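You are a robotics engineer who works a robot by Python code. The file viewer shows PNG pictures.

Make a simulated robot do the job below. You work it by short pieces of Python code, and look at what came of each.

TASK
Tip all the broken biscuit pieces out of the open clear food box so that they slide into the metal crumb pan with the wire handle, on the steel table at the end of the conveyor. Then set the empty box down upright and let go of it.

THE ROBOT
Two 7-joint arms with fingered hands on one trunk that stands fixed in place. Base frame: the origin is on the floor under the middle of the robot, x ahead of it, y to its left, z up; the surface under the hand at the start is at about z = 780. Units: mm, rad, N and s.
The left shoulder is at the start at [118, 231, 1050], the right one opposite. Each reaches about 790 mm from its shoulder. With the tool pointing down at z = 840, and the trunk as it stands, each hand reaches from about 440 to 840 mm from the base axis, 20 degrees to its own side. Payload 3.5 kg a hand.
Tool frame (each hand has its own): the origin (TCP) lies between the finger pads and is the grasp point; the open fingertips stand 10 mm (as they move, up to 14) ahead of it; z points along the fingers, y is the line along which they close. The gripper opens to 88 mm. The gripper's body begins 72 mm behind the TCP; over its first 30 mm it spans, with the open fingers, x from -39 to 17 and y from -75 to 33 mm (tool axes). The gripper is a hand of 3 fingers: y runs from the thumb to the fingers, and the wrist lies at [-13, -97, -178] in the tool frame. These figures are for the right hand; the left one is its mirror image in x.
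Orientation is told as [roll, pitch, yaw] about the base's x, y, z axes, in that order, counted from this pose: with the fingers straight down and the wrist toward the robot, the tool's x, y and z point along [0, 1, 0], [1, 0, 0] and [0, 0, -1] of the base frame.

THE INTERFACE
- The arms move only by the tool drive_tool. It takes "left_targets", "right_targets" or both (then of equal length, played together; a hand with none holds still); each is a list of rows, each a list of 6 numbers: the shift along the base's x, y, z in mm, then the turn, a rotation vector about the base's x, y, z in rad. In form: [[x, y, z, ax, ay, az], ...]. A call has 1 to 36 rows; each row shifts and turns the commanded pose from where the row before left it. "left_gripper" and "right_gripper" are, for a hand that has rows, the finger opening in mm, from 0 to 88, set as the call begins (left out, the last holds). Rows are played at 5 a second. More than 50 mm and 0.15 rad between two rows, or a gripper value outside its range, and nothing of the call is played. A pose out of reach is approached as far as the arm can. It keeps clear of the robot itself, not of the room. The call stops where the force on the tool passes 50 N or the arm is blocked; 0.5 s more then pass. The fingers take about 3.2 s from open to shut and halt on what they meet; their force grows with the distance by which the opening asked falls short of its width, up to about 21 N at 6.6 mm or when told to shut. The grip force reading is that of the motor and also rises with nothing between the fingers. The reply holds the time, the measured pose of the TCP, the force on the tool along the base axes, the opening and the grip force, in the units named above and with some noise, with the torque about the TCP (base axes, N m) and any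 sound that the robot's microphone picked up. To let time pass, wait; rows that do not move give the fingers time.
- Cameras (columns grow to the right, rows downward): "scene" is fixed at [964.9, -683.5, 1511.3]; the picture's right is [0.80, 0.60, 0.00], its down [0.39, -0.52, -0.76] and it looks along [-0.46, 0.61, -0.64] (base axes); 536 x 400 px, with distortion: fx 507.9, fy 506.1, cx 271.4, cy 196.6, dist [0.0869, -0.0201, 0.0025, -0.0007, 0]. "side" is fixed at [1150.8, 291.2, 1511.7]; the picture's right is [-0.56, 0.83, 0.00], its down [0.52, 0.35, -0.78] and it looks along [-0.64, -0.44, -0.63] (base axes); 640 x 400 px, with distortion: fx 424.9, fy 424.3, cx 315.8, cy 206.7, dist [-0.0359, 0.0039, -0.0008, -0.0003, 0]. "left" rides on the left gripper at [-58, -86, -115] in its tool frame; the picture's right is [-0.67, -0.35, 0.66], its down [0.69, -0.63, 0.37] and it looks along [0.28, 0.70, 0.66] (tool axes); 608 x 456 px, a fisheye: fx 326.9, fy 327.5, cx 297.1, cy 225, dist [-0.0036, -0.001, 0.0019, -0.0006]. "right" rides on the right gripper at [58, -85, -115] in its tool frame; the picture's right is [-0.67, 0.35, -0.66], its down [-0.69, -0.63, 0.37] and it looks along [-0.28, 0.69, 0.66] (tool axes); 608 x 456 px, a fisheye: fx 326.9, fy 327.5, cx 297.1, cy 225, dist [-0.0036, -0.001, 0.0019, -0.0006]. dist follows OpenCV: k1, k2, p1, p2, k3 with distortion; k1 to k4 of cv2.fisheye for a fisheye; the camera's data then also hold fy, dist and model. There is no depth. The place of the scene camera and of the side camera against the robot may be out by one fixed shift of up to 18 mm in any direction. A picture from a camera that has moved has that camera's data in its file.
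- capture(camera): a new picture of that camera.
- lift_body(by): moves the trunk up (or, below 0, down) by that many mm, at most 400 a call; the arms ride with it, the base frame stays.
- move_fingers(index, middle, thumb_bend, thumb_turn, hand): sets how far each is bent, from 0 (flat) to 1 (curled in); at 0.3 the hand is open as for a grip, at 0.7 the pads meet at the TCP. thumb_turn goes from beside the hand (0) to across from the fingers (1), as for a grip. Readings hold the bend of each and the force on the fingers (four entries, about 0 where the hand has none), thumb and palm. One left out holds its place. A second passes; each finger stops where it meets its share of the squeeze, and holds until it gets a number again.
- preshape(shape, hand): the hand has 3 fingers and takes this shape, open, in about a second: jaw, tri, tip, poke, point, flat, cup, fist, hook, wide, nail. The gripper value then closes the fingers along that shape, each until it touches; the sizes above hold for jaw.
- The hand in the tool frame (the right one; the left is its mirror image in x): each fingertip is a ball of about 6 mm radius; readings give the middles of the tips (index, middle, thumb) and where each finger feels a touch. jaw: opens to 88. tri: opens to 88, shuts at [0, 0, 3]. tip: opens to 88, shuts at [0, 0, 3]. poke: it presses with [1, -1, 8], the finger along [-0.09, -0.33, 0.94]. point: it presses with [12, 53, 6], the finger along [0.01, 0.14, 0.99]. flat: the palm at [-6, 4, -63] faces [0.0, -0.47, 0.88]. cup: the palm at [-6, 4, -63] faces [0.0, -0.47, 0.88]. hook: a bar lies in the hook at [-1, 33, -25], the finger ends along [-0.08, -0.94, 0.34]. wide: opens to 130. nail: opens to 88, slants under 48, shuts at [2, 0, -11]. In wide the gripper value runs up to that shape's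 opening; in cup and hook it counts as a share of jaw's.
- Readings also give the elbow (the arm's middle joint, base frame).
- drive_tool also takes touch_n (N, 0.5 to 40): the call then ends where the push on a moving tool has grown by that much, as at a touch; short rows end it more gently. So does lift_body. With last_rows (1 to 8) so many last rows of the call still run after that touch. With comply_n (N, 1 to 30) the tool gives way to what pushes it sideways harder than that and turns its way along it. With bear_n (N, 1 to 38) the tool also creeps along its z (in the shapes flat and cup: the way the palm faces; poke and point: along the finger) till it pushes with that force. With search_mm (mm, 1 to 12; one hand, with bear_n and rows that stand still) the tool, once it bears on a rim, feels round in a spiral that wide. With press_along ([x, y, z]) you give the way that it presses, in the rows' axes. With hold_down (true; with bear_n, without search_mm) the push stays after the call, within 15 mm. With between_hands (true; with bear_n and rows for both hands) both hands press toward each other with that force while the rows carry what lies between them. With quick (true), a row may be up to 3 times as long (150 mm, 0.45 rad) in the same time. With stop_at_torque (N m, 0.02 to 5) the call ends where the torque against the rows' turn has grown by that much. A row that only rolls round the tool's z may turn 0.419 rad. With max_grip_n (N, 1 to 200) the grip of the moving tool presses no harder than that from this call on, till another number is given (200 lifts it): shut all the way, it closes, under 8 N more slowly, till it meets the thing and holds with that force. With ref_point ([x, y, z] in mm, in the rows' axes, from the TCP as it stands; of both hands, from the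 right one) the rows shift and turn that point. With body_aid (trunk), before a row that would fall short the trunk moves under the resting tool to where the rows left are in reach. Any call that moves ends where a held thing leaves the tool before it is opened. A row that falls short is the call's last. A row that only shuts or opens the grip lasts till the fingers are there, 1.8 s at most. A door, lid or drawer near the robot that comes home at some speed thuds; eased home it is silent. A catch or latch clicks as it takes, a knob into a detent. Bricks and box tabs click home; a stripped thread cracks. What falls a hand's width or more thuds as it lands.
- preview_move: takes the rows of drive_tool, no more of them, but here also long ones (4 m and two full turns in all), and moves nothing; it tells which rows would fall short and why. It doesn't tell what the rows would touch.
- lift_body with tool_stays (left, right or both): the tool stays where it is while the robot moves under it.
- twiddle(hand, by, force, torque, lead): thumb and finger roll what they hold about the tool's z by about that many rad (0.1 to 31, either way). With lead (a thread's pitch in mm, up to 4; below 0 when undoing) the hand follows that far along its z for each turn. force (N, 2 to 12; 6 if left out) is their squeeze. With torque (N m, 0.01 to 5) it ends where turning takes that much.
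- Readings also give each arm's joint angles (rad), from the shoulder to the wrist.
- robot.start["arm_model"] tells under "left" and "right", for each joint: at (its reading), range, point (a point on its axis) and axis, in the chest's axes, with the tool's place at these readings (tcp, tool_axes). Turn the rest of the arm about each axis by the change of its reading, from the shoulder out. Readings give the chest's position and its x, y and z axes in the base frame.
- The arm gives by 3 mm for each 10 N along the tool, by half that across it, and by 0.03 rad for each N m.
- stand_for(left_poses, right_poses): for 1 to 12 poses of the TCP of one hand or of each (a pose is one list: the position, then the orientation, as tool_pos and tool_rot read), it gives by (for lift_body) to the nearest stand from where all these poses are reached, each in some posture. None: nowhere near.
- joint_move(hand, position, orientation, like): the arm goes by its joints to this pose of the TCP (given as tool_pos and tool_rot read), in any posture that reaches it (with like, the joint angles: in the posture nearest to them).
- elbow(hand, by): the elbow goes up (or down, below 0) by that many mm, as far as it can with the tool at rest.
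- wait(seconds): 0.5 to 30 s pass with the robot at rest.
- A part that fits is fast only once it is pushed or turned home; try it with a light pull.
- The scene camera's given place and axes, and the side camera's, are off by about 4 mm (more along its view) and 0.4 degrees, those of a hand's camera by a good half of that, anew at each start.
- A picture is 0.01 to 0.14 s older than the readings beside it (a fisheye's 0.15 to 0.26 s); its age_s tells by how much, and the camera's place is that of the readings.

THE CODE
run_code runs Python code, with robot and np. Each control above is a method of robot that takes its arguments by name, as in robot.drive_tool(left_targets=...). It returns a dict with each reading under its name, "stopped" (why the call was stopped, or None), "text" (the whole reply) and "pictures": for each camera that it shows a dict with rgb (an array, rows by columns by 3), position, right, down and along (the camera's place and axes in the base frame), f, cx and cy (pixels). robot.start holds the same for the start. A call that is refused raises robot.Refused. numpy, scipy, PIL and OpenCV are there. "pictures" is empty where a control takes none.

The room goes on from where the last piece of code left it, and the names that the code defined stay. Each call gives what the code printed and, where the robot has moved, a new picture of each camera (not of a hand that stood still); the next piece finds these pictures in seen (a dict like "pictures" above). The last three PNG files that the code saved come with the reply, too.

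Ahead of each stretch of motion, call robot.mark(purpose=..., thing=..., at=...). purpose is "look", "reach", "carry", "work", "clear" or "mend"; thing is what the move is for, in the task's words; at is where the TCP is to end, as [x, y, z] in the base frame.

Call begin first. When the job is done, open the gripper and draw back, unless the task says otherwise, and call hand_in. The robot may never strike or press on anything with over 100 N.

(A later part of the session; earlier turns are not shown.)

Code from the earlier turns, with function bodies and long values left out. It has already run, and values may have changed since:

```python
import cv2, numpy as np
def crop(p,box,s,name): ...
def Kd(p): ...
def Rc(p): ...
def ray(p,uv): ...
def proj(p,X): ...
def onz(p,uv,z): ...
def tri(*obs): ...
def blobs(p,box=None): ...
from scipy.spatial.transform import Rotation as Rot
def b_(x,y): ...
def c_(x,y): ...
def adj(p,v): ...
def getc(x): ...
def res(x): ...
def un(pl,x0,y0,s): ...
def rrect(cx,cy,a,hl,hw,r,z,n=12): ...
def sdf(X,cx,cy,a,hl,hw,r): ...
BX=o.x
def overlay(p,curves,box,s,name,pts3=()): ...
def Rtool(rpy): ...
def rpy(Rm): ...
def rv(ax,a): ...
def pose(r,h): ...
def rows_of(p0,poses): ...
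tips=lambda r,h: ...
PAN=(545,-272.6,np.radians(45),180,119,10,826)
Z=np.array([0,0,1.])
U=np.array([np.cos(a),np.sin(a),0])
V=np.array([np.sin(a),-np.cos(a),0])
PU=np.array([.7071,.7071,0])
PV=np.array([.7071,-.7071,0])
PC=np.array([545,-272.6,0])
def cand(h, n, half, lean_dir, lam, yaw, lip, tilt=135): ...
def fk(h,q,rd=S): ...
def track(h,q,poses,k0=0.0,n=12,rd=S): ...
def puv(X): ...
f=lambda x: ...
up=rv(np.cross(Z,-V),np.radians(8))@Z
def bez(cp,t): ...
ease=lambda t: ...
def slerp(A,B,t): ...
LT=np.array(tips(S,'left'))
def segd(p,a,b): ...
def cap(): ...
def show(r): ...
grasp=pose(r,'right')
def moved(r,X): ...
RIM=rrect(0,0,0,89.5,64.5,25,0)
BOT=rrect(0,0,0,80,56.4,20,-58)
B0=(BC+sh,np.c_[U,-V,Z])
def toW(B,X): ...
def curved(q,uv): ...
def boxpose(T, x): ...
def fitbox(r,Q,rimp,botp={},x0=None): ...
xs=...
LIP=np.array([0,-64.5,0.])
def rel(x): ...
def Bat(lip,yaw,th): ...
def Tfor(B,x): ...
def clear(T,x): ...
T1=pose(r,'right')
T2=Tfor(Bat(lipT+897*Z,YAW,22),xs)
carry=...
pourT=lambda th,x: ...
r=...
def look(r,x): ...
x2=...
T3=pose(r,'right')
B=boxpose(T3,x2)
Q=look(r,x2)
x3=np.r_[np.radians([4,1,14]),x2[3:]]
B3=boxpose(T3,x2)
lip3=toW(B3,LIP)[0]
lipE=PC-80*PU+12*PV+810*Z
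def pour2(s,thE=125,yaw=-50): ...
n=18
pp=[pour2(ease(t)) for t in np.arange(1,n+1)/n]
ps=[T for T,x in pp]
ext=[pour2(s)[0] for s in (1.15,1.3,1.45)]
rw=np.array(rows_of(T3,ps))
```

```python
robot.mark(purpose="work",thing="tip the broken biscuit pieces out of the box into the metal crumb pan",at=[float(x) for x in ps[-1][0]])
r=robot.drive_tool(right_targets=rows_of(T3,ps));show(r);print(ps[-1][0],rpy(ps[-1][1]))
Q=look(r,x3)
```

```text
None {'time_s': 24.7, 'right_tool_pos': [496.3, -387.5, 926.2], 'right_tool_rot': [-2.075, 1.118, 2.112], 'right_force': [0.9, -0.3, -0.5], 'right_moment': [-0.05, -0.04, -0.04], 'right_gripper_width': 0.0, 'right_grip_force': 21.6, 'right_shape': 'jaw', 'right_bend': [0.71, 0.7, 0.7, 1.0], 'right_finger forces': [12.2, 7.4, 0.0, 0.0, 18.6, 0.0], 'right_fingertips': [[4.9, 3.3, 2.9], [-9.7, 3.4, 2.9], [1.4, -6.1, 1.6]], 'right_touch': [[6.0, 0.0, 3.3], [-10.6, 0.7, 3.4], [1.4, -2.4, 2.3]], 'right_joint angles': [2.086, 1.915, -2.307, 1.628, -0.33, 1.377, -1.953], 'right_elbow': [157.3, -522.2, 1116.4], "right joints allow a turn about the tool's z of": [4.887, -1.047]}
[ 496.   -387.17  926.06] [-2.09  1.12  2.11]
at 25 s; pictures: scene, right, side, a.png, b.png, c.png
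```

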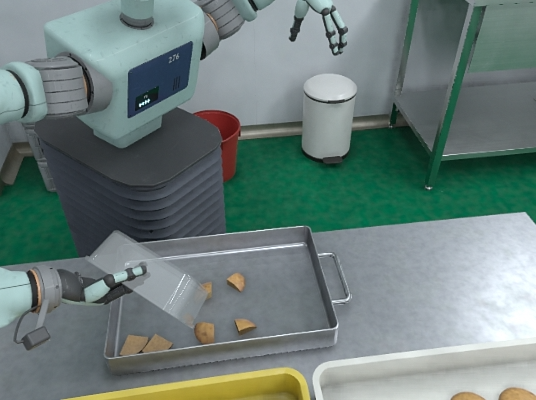

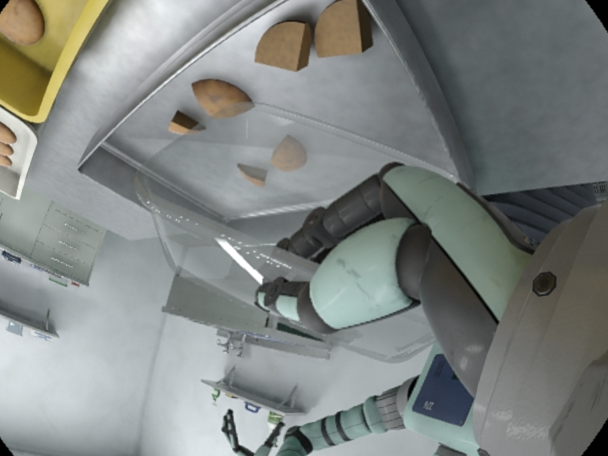

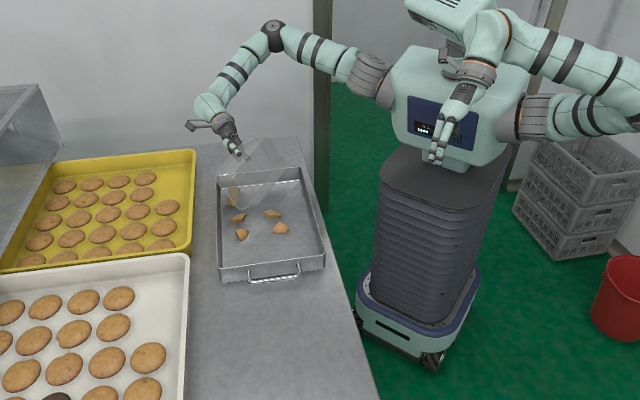

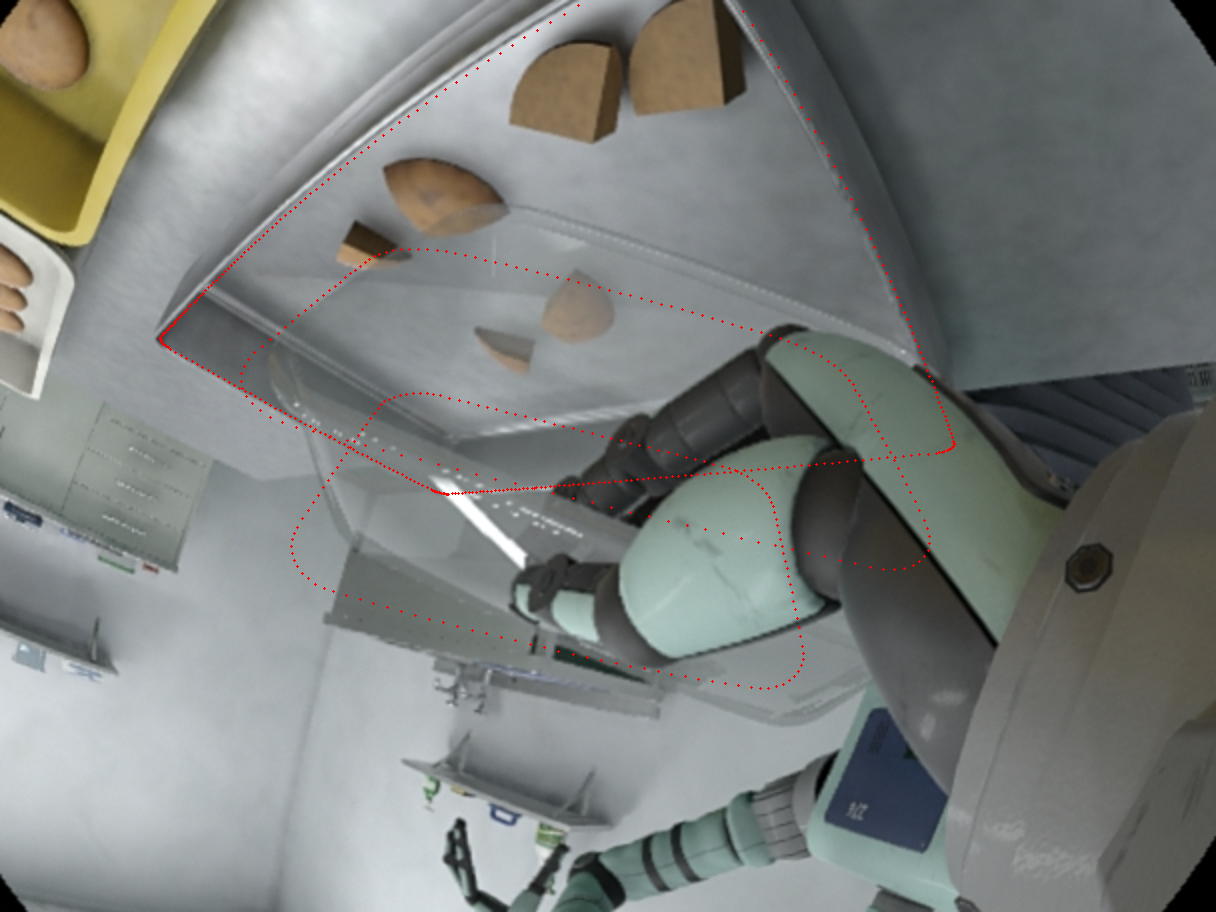

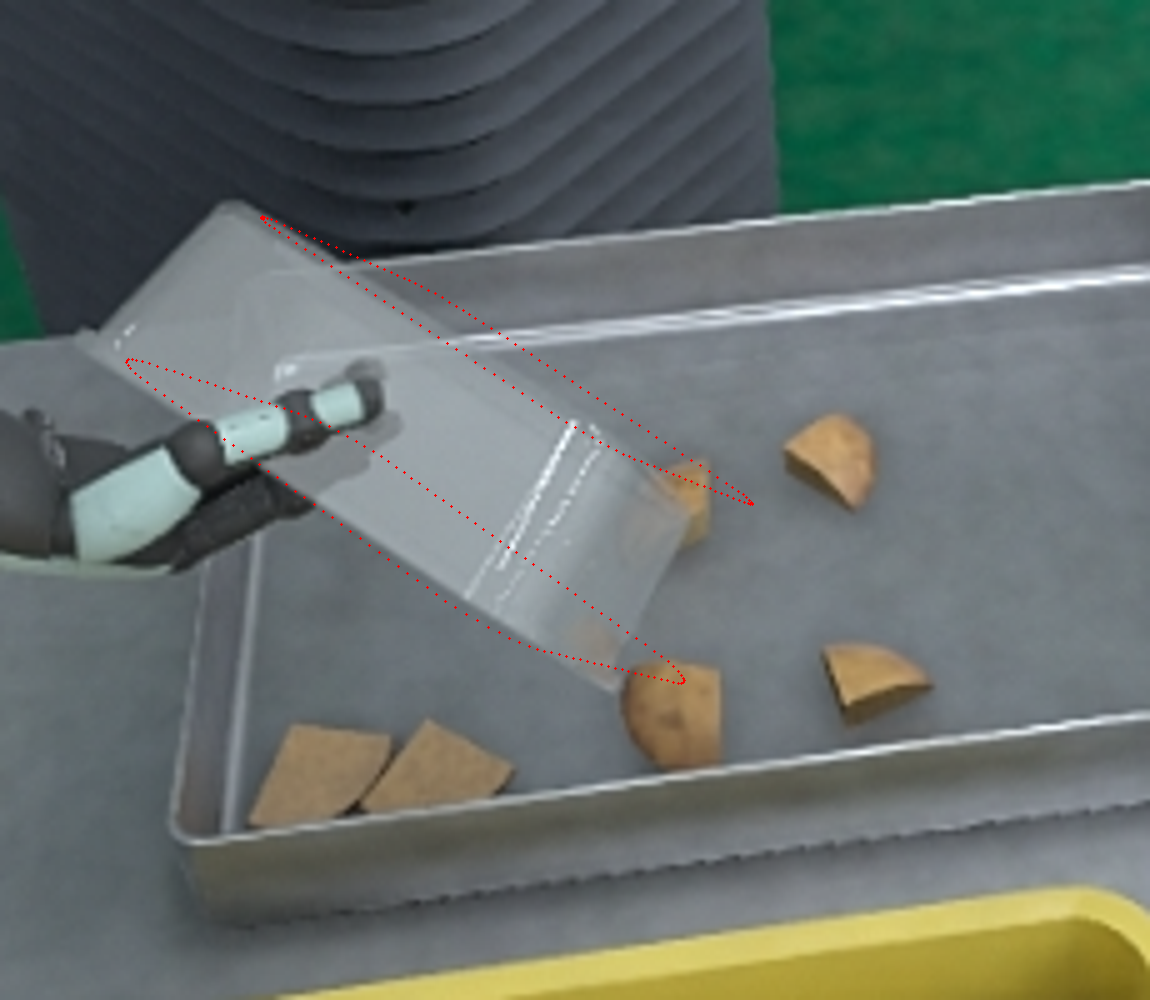

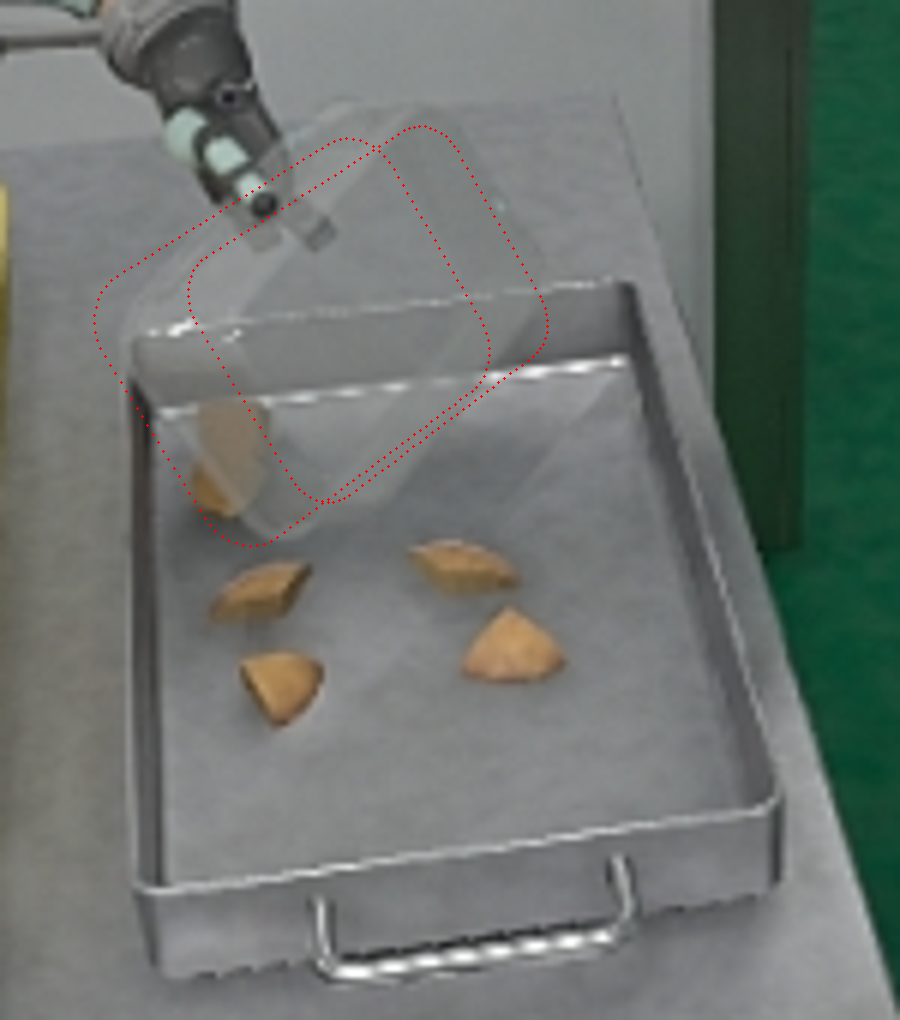

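```python
x4=fitbox(r,Q,{'scene':un([(85,340),(150,392),(350,522),(470,600),(605,683)],70,190,5),
'side':un([(130,330),(165,410),(230,500),(280,537),(170,265),(300,130),(350,100)],195,120,6),
'right':un([(275,365),(500,210),(600,235),(750,290),(880,340),(360,435),(450,470),(600,525)],0,0,2)},
{'right':un([(780,720),(700,697),(360,545)],0,0,2),'scene':un([(232,203),(330,262),(688,512)],70,190,5),'side':un([(420,108),(500,190),(540,275),(450,410),(370,505),(230,340)],195,120,6)},x0=np.array([0,0,0.1,0,0,0.]))
T4=pose(r,'right');print(clear(T4,x4))
BD=(B0[0]+16*V-8*U,B0[1])   # where the box is to stand
xe=np.r_[np.radians([14,1,0]),xs[3:]]
TH=Tfor((BD[0]+45*Z,BD[1]),xe)
from scipy.spatial.transform import RotationSpline
from scipy.interpolate import CubicSpline
keys=[T4,(T3[0]+[0,-25,38],slerp(T3[1],T4[1],.2)),(T2[0]+[15,5,42],slerp(T2[1],T3[1],.1)),(np.array([600,-75,925.]),slerp(T2[1],TH[1],.55)),(TH[0]+[-25,-45,32],slerp(T2[1],TH[1],.92)),TH]
kt=[0,.24,.5,.73,.91,1]
cs=CubicSpline(kt,[k[0] for k in keys],bc_type='natural');rs=RotationSpline(kt,Rot.from_matrix([k[1] for k in keys]))
n=36
def ease2(t,a=.2):
    v=1/(1-a); return v*t*t/(2*a) if t<a else (1-v*(1-t)**2/(2*a) if t>1-a else v*(t-a/2))
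back=[(cs(ease2(t)),rs(ease2(t)).as_matrix()) for t in np.arange(1,n+1)/n]
for x in (x4,x2,xs): print([clear(T,x) for T in back])
rw=np.array(rows_of(T4,back));print(np.linalg.norm(rw[:,:3],axis=1).max(),np.linalg.norm(rw[:,3:],axis=1).max())
print(robot.preview_move(right_targets=rows_of(T4,back[1:]+[Tfor(BD,xs)]))['text'])
tr=track('right',r['right_joint angles'],back,0.02,n=3)
print([round(min(segd(t,ps[i],ps[i+1]) for t in LT for i in (3,4,5))) for q,ps,e in tr[-16:]])
print([round(min(np.linalg.norm(p+Rm@[58,-85,-115]-t) for t in LT)) for p,Rm in back[-16:]])
print(tr[-1][0],tr[-1][1].round(),TH[0])
```

```text
deg [-6.38  0.37 -0.02] shift [-2.35  1.92 -2.84] rms 0.736563240361888
(1, 792)
[(1, 792), (2, 794), (3, 796), (5, 800), (8, 806), (12, 813), (17, 823), (23, 834), (30, 845), (38, 852), (48, 856), (58, 861), (65, 868), (71, 877), (79, 887), (91, 898), (96, 909), (96, 917), (93, 920), (88, 915), (82, 909), (77, 904), (72, 899), (67, 894), (62, 889), (58, 884), (52, 879), (48, 873), (51, 866), (55, 857), (53, 849), (56, 841), (59, 834), (63, 830), (66, 827), (67, 826)]
[(28, 809), (28, 810), (29, 811), (30, 814), (32, 819), (34, 825), (37, 829), (40, 833), (42, 837), (43, 843), (44, 850), (48, 852), (55, 854), (66, 859), (72, 865), (77, 874), (82, 882), (84, 889), (85, 893), (83, 895), (80, 895), (76, 893), (68, 890), (64, 887), (60, 884), (56, 882), (52, 879), (47, 874), (51, 866), (46, 856), (49, 847), (54, 840), (61, 833), (66, 828), (69, 826), (70, 825)]
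[(36, 811), (36, 812), (37, 813), (38, 814), (40, 817), (42, 821), (44, 826), (47, 832), (49, 837), (50, 843), (50, 849), (51, 856), (51, 857), (52, 858), (55, 861), (59, 867), (63, 873), (67, 878), (70, 881), (72, 881), (71, 880), (69, 878), (57, 875), (48, 871), (44, 868), (40, 866), (37, 863), (33, 860), (37, 854), (32, 847), (35, 840), (42, 833), (50, 827), (56, 823), (59, 820), (61, 819)]
26.709595767575113 0.17549093818086653
every row is in reach
right fingertips at the last pose, as now bent (base frame): [[706.0, 79.0, 815.0], [701.0, 65.0, 807.0], [698.0, 80.0, 809.0]]
[161, 152, 147, 143, 140, 139, 136, 130, 128, 127, 127, 128, 129, 130, 131, 131]
[157, 142, 130, 120, 113, 109, 110, 115, 125, 136, 147, 157, 165, 171, 175, 176]
[ 2.2   0.16 -2.14  1.16 -2.59  1.35 -0.82] [[  94. -174. 1025.]
 [ 118. -232. 1049.]
 [ 201. -205. 1073.]
 [ 394. -121. 1106.]
 [ 451.  -55. 1067.]
 [ 522.   85.  952.]
 [ 571.   74.  930.]] [701.2   74.29 857.8 ]
at 25 s; pictures: scene, side
```

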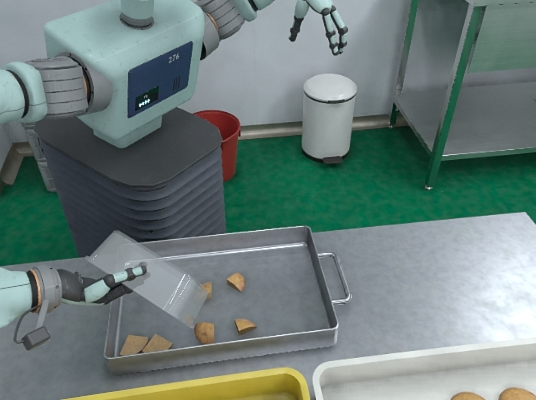

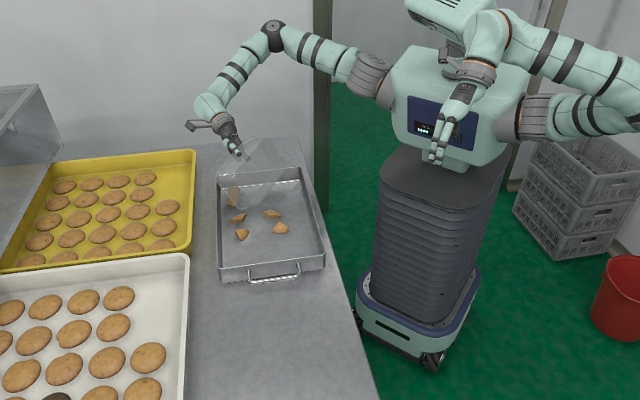

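```python
tt=np.linspace(0,1,401);dn=[(cs(t),rs(t).as_matrix()) for t in tt]
rw=np.array(rows_of(dn[0],dn[1:]));s_=np.r_[0,np.cumsum(np.hypot(np.linalg.norm(rw[:,:3],axis=1)/30,np.linalg.norm(rw[:,3:],axis=1)/.12))];s_/=s_[-1]
back=[(cs(t),rs(t).as_matrix()) for t in [np.interp(ease2(k/36,.15),s_,tt) for k in range(1,37)]]
rw=np.array(rows_of(T4,back));print(np.linalg.norm(rw[:,:3],axis=1).round(),np.linalg.norm(rw[:,3:],axis=1).max())
assert np.linalg.norm(rw[:,3:],axis=1).max()<.148
robot.mark(purpose="carry",thing="empty clear food box",at=[float(x) for x in Tfor(BD,xe)[0]])
r=robot.drive_tool(right_targets=rw.tolist());show(r);print(TH[0],rpy(TH[1]))
def look2(r,x):
    Q=cap();B=boxpose(pose(r,'right'),x);cc=[toW(B,RIM),toW(B,BOT)]
    overlay(Q['right'],cc,(0,0,608,456),2,'a.png')
    overlay(Q['scene'],cc,(320,140,490,290),6,'b.png')
    overlay(Q['side'],cc,(260,240,410,395),6,'c.png')
    return Q
Q=look2(r,xe)
```

```text
[ 1.  4.  6.  9. 12. 14. 13. 12. 11. 11. 10. 10. 10. 11. 11. 12. 13. 14. 16. 19. 21. 23. 24. 24. 24. 25. 25. 26. 26. 27. 28. 25. 20. 14.  9.  3.] 0.12106516106209927
None {'time_s': 32.4, 'right_tool_pos': [700.2, 78.4, 857.0], 'right_tool_rot': [0.582, -0.384, -0.707], 'right_force': [-0.2, -0.4, -1.1], 'right_moment': [0.06, 0.06, -0.01], 'right_gripper_width': 0.0, 'right_grip_force': 21.3, 'right_shape': 'jaw', 'right_bend': [0.7, 0.71, 0.7, 1.0], 'right_finger forces': [15.5, 6.1, 0.0, 0.0, 21.3, 0.0], 'right_fingertips': [[5.8, 4.9, 3.2], [-8.7, 3.5, 2.8], [0.3, -4.6, 1.7]], 'right_touch': [[5.4, 2.0, 3.2], [-8.2, -0.5, 2.1], [0.7, -2.1, 2.4]], 'right_joint angles': [2.185, 0.188, -2.072, 1.201, -2.655, 1.407, -0.86], 'right_elbow': [400.0, -129.6, 1105.2], "right joints allow a turn about the tool's z of": [0.698, -0.524]}
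[701.2   74.29 857.8 ] [ 0.59 -0.39 -0.71]
at 32 s; pictures: scene, right, side, a.png, b.png, c.png
```

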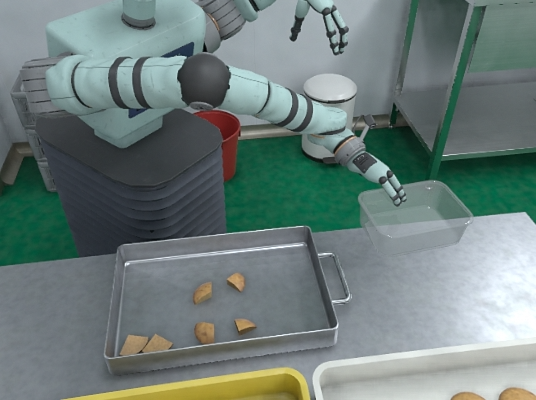

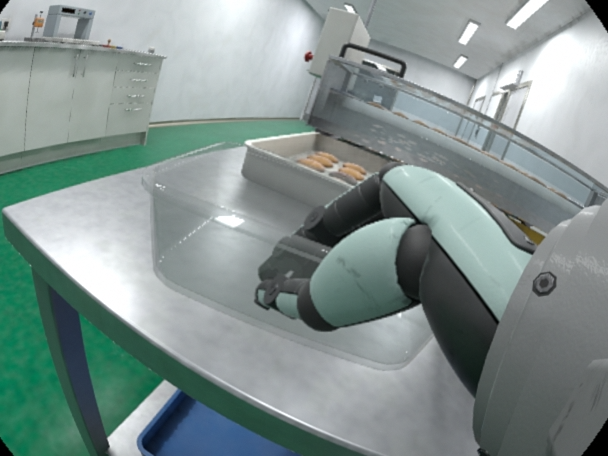

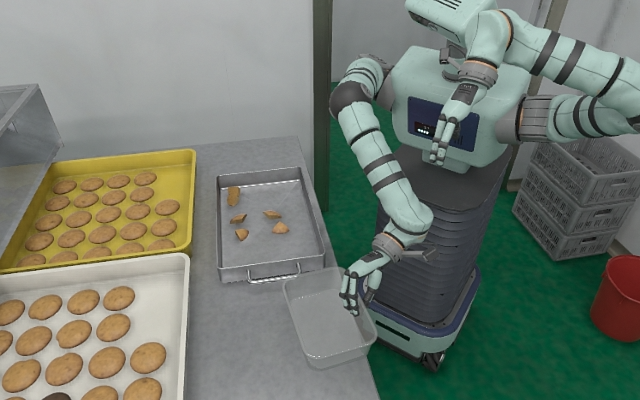

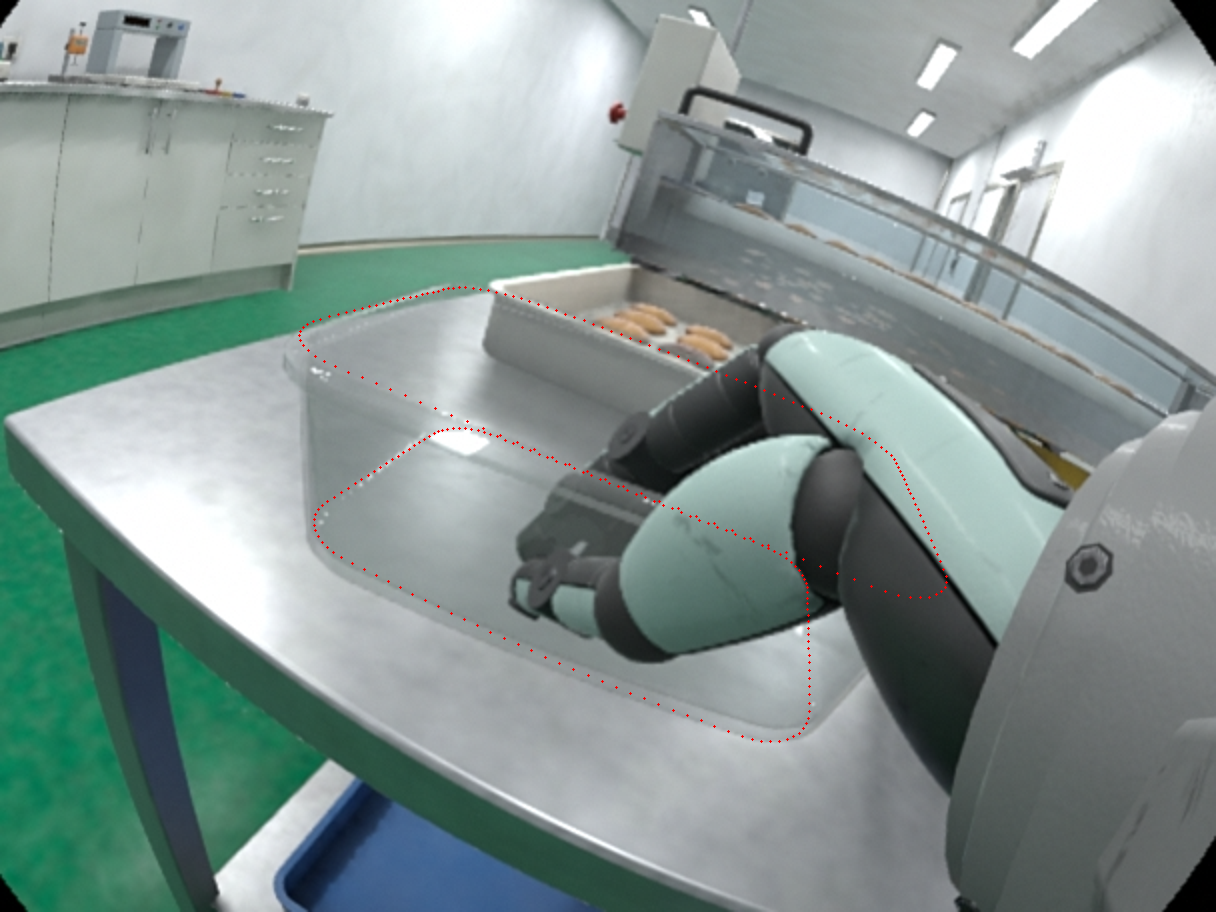

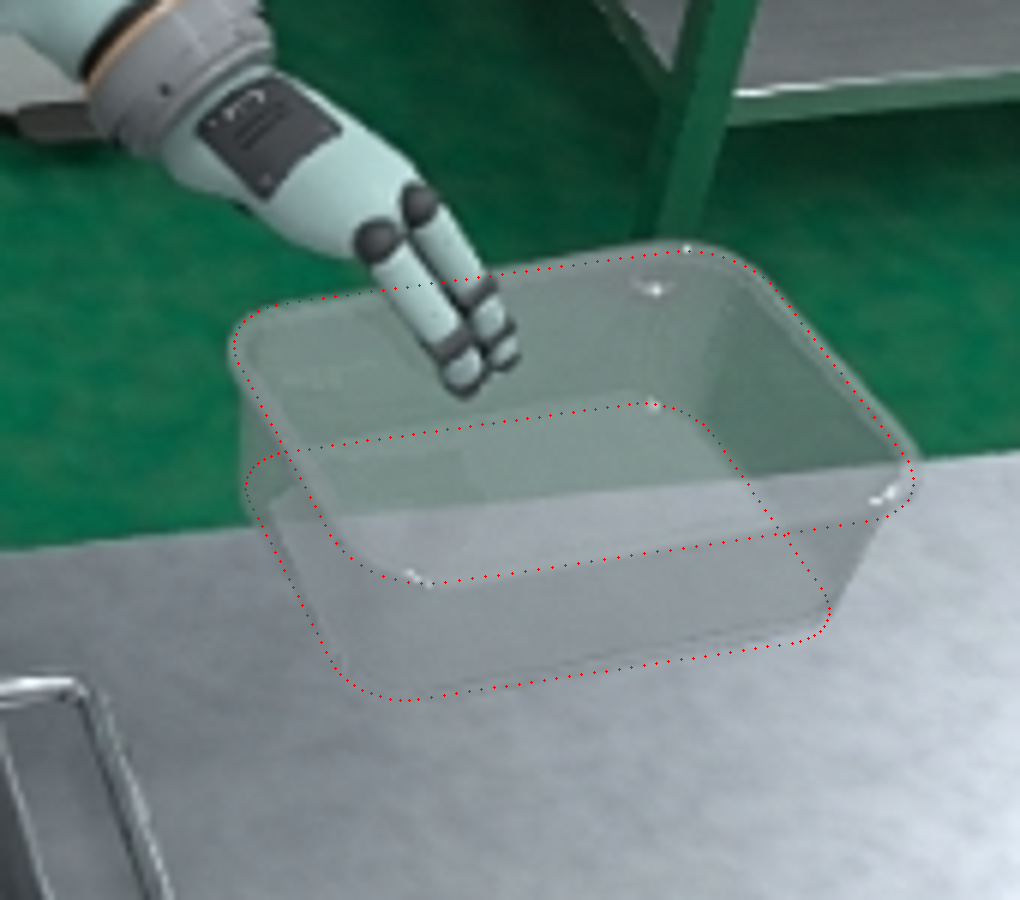

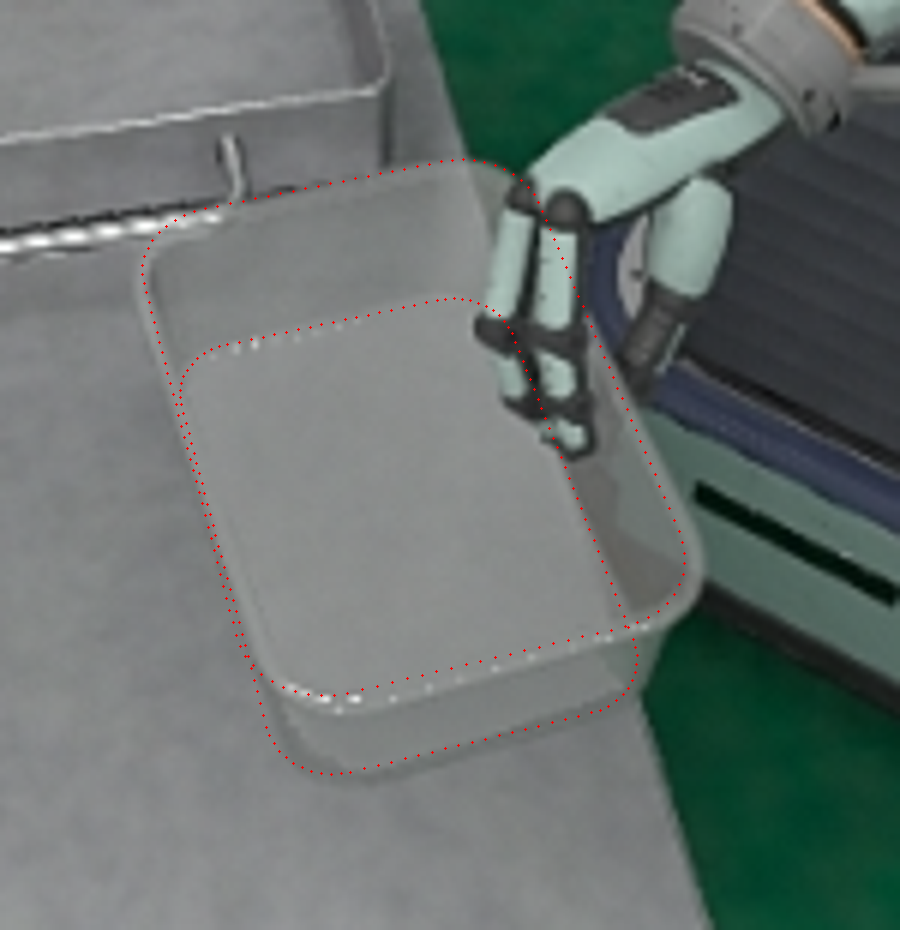

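```python
dz=[3,5,5,5,5,5,4,4,3,2,2,1.5,1,1]
rows=[[float(V[0]*d*.1*(i<8)),float(V[1]*d*.1*(i<8)),-d,0,0,0] for i,d in enumerate(dz)]
r=robot.drive_tool(right_targets=rows,touch_n=2.5);show(r)
Q=look2(r,xe);print(clear(pose(r,'right'),xe))
```

```text
stopped in row 14 (right hand): the force on the tool changed by as much as was asked; the commanded pose now lies on the row's line, as far along as the tool got {'time_s': 35.8, 'right_tool_pos': [702.5, 75.4, 813.2], 'right_tool_rot': [0.58, -0.39, -0.706], 'right_force': [-0.6, -0.4, -0.2], 'right_moment': [0.05, 0.03, -0.04], 'right_gripper_width': 0.0, 'right_grip_force': 20.8, 'right_shape': 'jaw', 'right_bend': [0.7, 0.7, 0.7, 1.0], 'right_finger forces': [15.9, 5.5, 0.0, 0.0, 21.3, 0.1], 'right_fingertips': [[5.8, 4.9, 3.2], [-9.6, 4.2, 3.9], [0.3, -4.6, 1.7]], 'right_touch': [[6.2, 2.0, 3.3], [-8.5, 1.2, 3.3], [0.1, -1.1, 3.0]], 'right_joint angles': [2.096, 0.133, -2.11, 1.124, -2.7, 1.382, -0.812], 'right_elbow': [400.8, -119.3, 1070.0], "right joints allow a turn about the tool's z of": [0.698, -0.349], 'stopped in row 14 (right hand)': "the force on the tool changed by as much as was asked; the commanded pose now lies on the row's line, as far along as the tool got"}
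(57, 782)
at 36 s; pictures: scene, right, side, a.png, b.png, c.png
```

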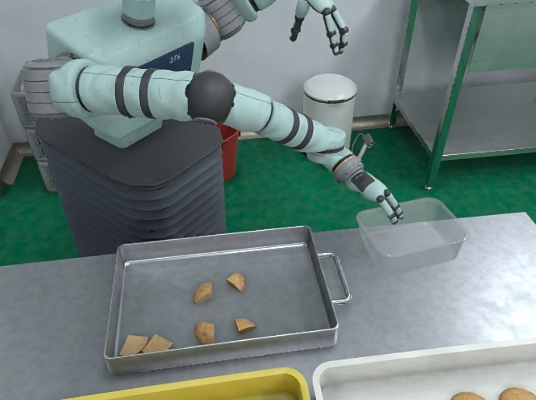

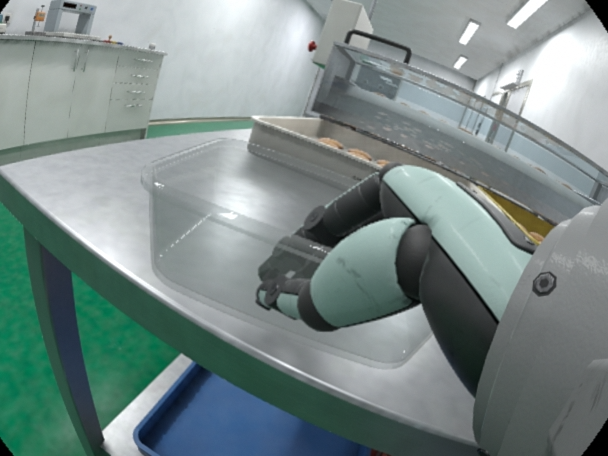

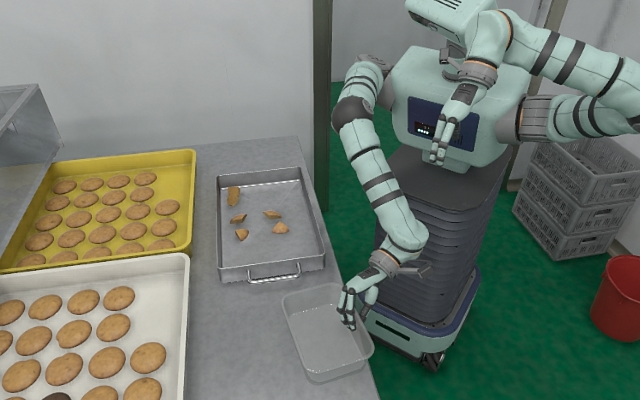

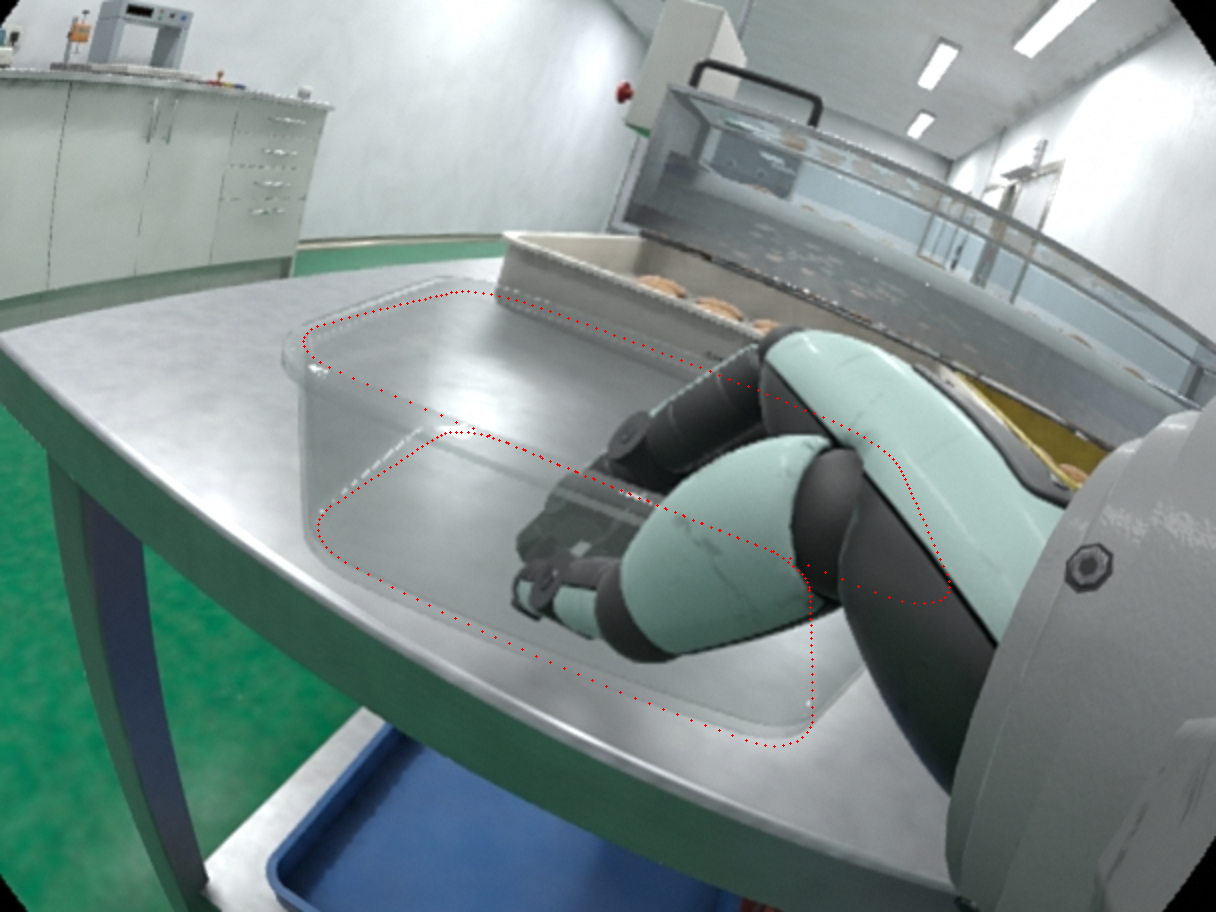

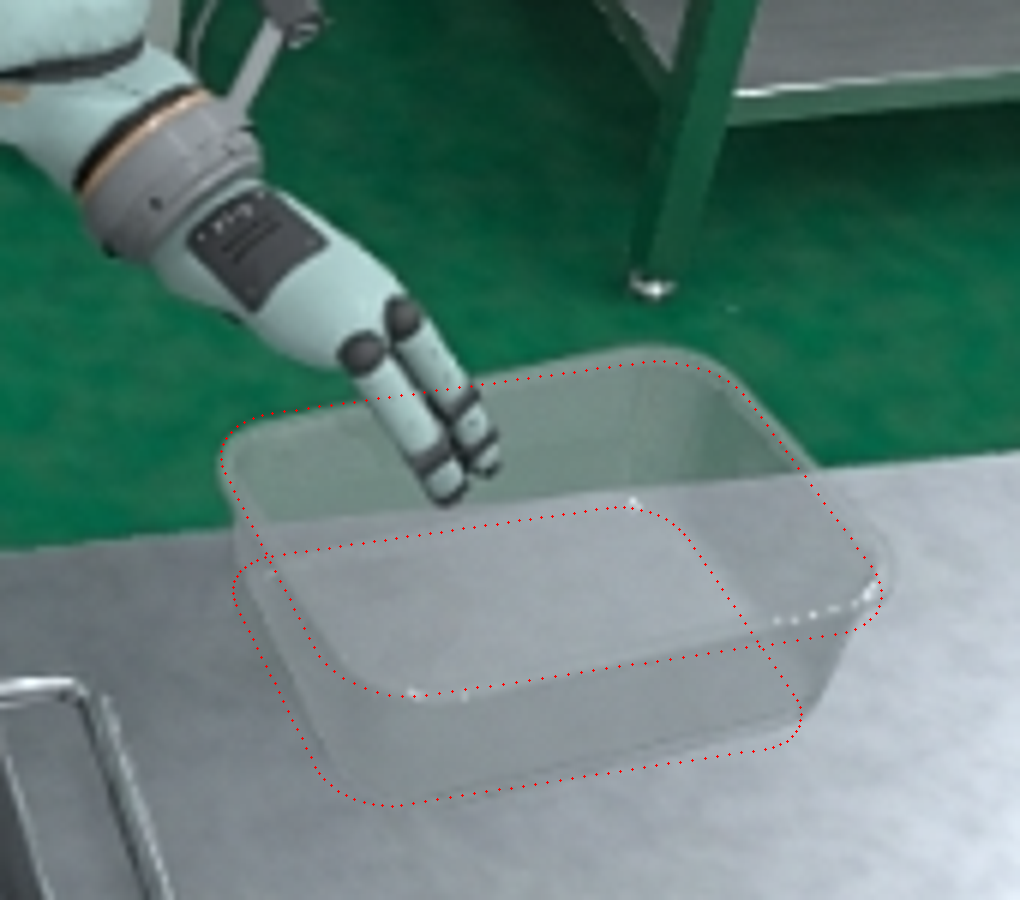

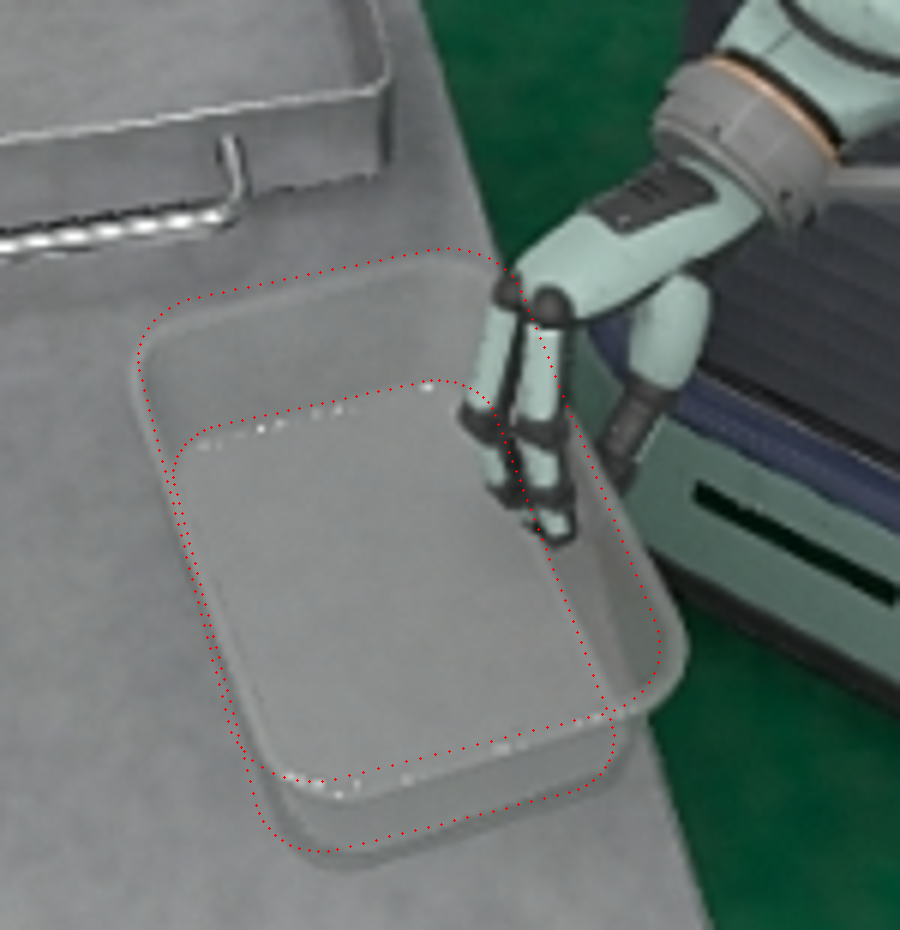

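```python
T5=pose(r,'right');END=np.array([630,-50,950.]);n=12
ret=[(bez([T5[0],T5[0]+85*up,T5[0]+[-15,-20,115],END],ease(t)),slerp(T5[1],grasp[1],ease(t)**2)) for t in np.arange(1,n+1)/n]
pv=robot.preview_move(right_targets=rows_of(T5,ret))['text'];print(pv)
print([round(min(np.linalg.norm(p+Rm@[58,-85,-115]-t) for t in LT)) for p,Rm in ret])
print([(round((p-T5[0])@V),round(p[2])) for p,_ in ret])
assert pv.startswith('every row')
robot.mark(purpose="clear",thing="empty clear food box",at=END.tolist())
r=robot.drive_tool(right_targets=[[0]*6],right_gripper=40);show(r)
if r['right_gripper_width']>30:
    r=robot.drive_tool(right_targets=rows_of(T5,ret),right_gripper=88);show(r)
Q=cap()
overlay(Q['scene'],[rrect(*PAN),rrect(*BX)],(80,170,490,400),3,'a.png')
overlay(Q['side'],[rrect(*PAN)],(190,150,410,400),4,'b.png')
overlay(Q['left'],[],(280,0,608,260),3,'c.png')
```

```text
every row is in reach
right fingertips at the last pose, as now bent (base frame): [[639.0, -51.0, 952.0], [631.0, -60.0, 942.0], [629.0, -48.0, 948.0]]
[212, 200, 182, 162, 141, 120, 102, 89, 87, 95, 106, 111]
[(-1, 818), (-2, 831), (-4, 849), (-4, 869), (-3, 888), (0, 905), (5, 919), (11, 930), (17, 939), (23, 945), (27, 949), (28, 950)]
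None {'time_s': 38.2, 'right_tool_pos': [704.1, 73.8, 812.1], 'right_tool_rot': [0.58, -0.392, -0.706], 'right_force': [0.4, 1.0, -1.2], 'right_mean force': [0.06, -0.13, 0.31], 'right_moment': [-0.01, 0.0, -0.01], 'right_gripper_width': 38.9, 'right_grip_force': 0.1, 'right_shape': 'jaw', 'right_bend': [0.52, 0.52, 0.53, 1.0], 'right_finger forces': [0.0, 0.0, 0.0, 0.1, 0.0, 0.1], 'right_fingertips': [[5.5, 26.3, 3.6], [-9.2, 26.4, 3.2], [0.0, -27.3, 2.6]], 'right_joint angles': [2.096, 0.138, -2.114, 1.133, -2.704, 1.382, -0.806], 'right_elbow': [397.9, -123.6, 1072.0], "right joints allow a turn about the tool's z of": [0.698, -0.349]}
None {'time_s': 41.1, 'right_tool_pos': [630.0, -52.4, 949.9], 'right_tool_rot': [0.607, -0.144, -0.712], 'right_force': [0.5, 0.0, -0.2], 'right_moment': [0.01, -0.01, 0.01], 'right_gripper_width': 87.1, 'right_grip_force': 0.0, 'right_shape': 'jaw', 'right_bend': [0.33, 0.3, 0.33, 0.97], 'right_finger forces': [0.1, 0.1, 0.1, 0.0, 0.0, 0.0], 'right_fingertips': [[5.1, 45.4, 2.5], [-9.0, 50.0, 4.3], [-0.3, -49.6, 1.2]], 'right_joint angles': [2.414, 0.829, -2.009, 1.909, -2.552, 1.351, -0.812], 'right_elbow': [365.1, -295.6, 1213.7], "right joints allow a turn about the tool's z of": [4.189, -0.349]}
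at 41 s; pictures: scene, right, side, a.png, b.png, c.png
```

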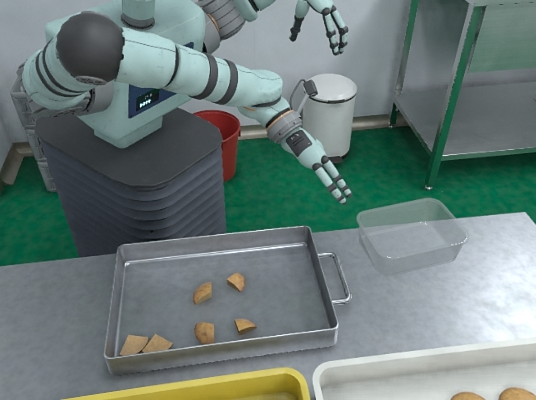

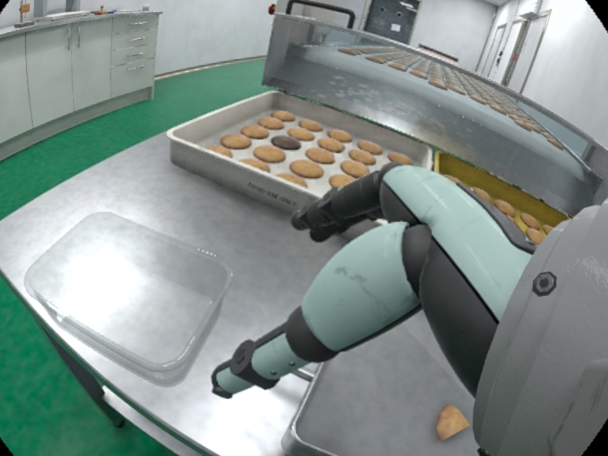

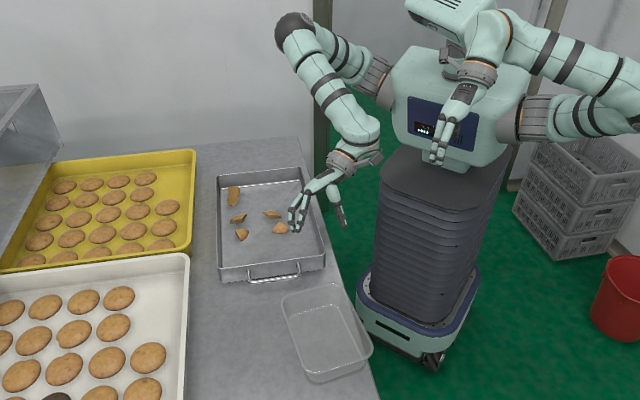

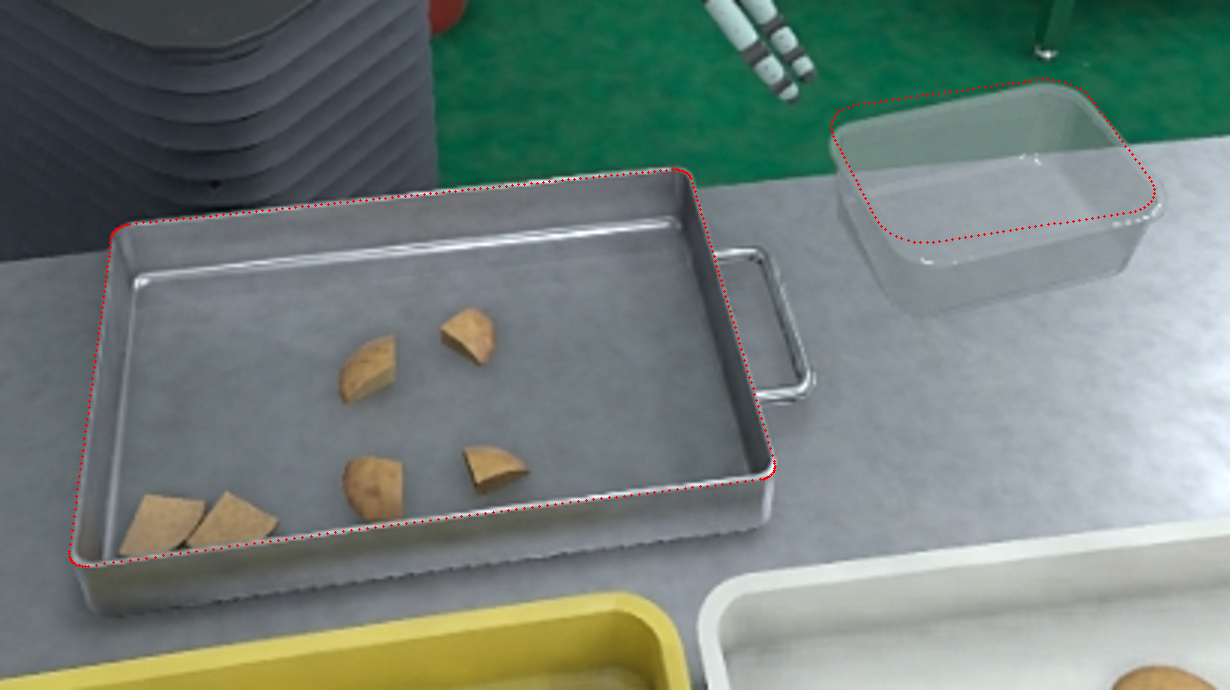

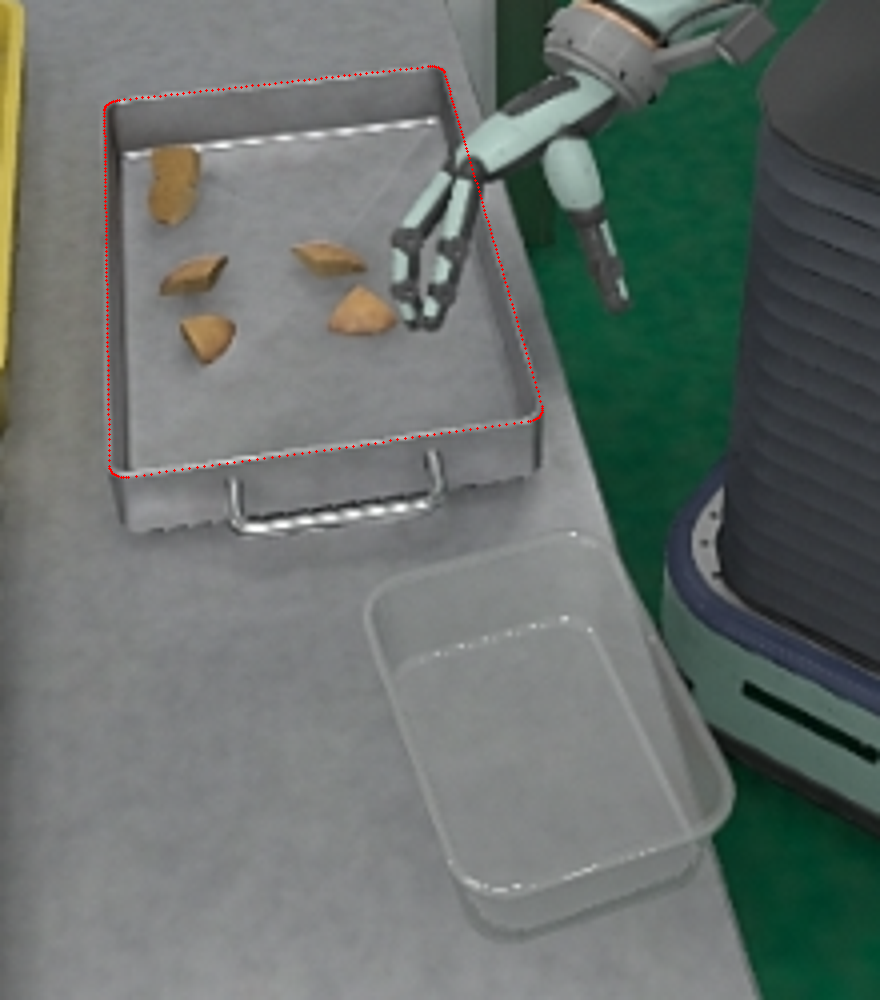

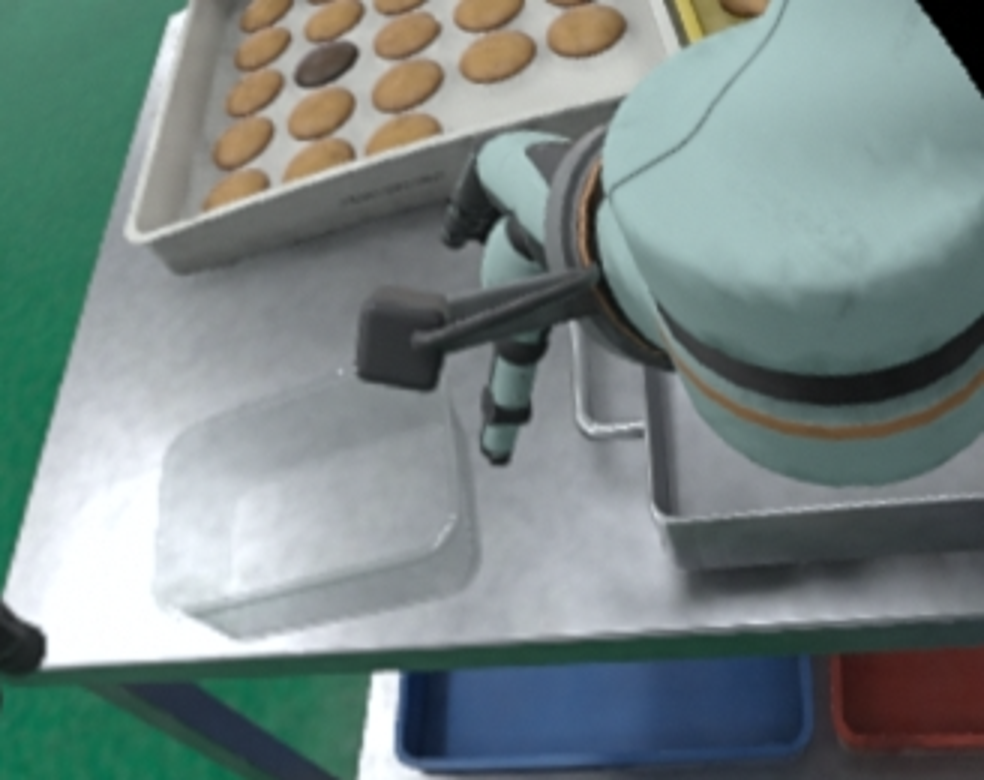

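Request:
hand_in()

```text
Handed in.
```

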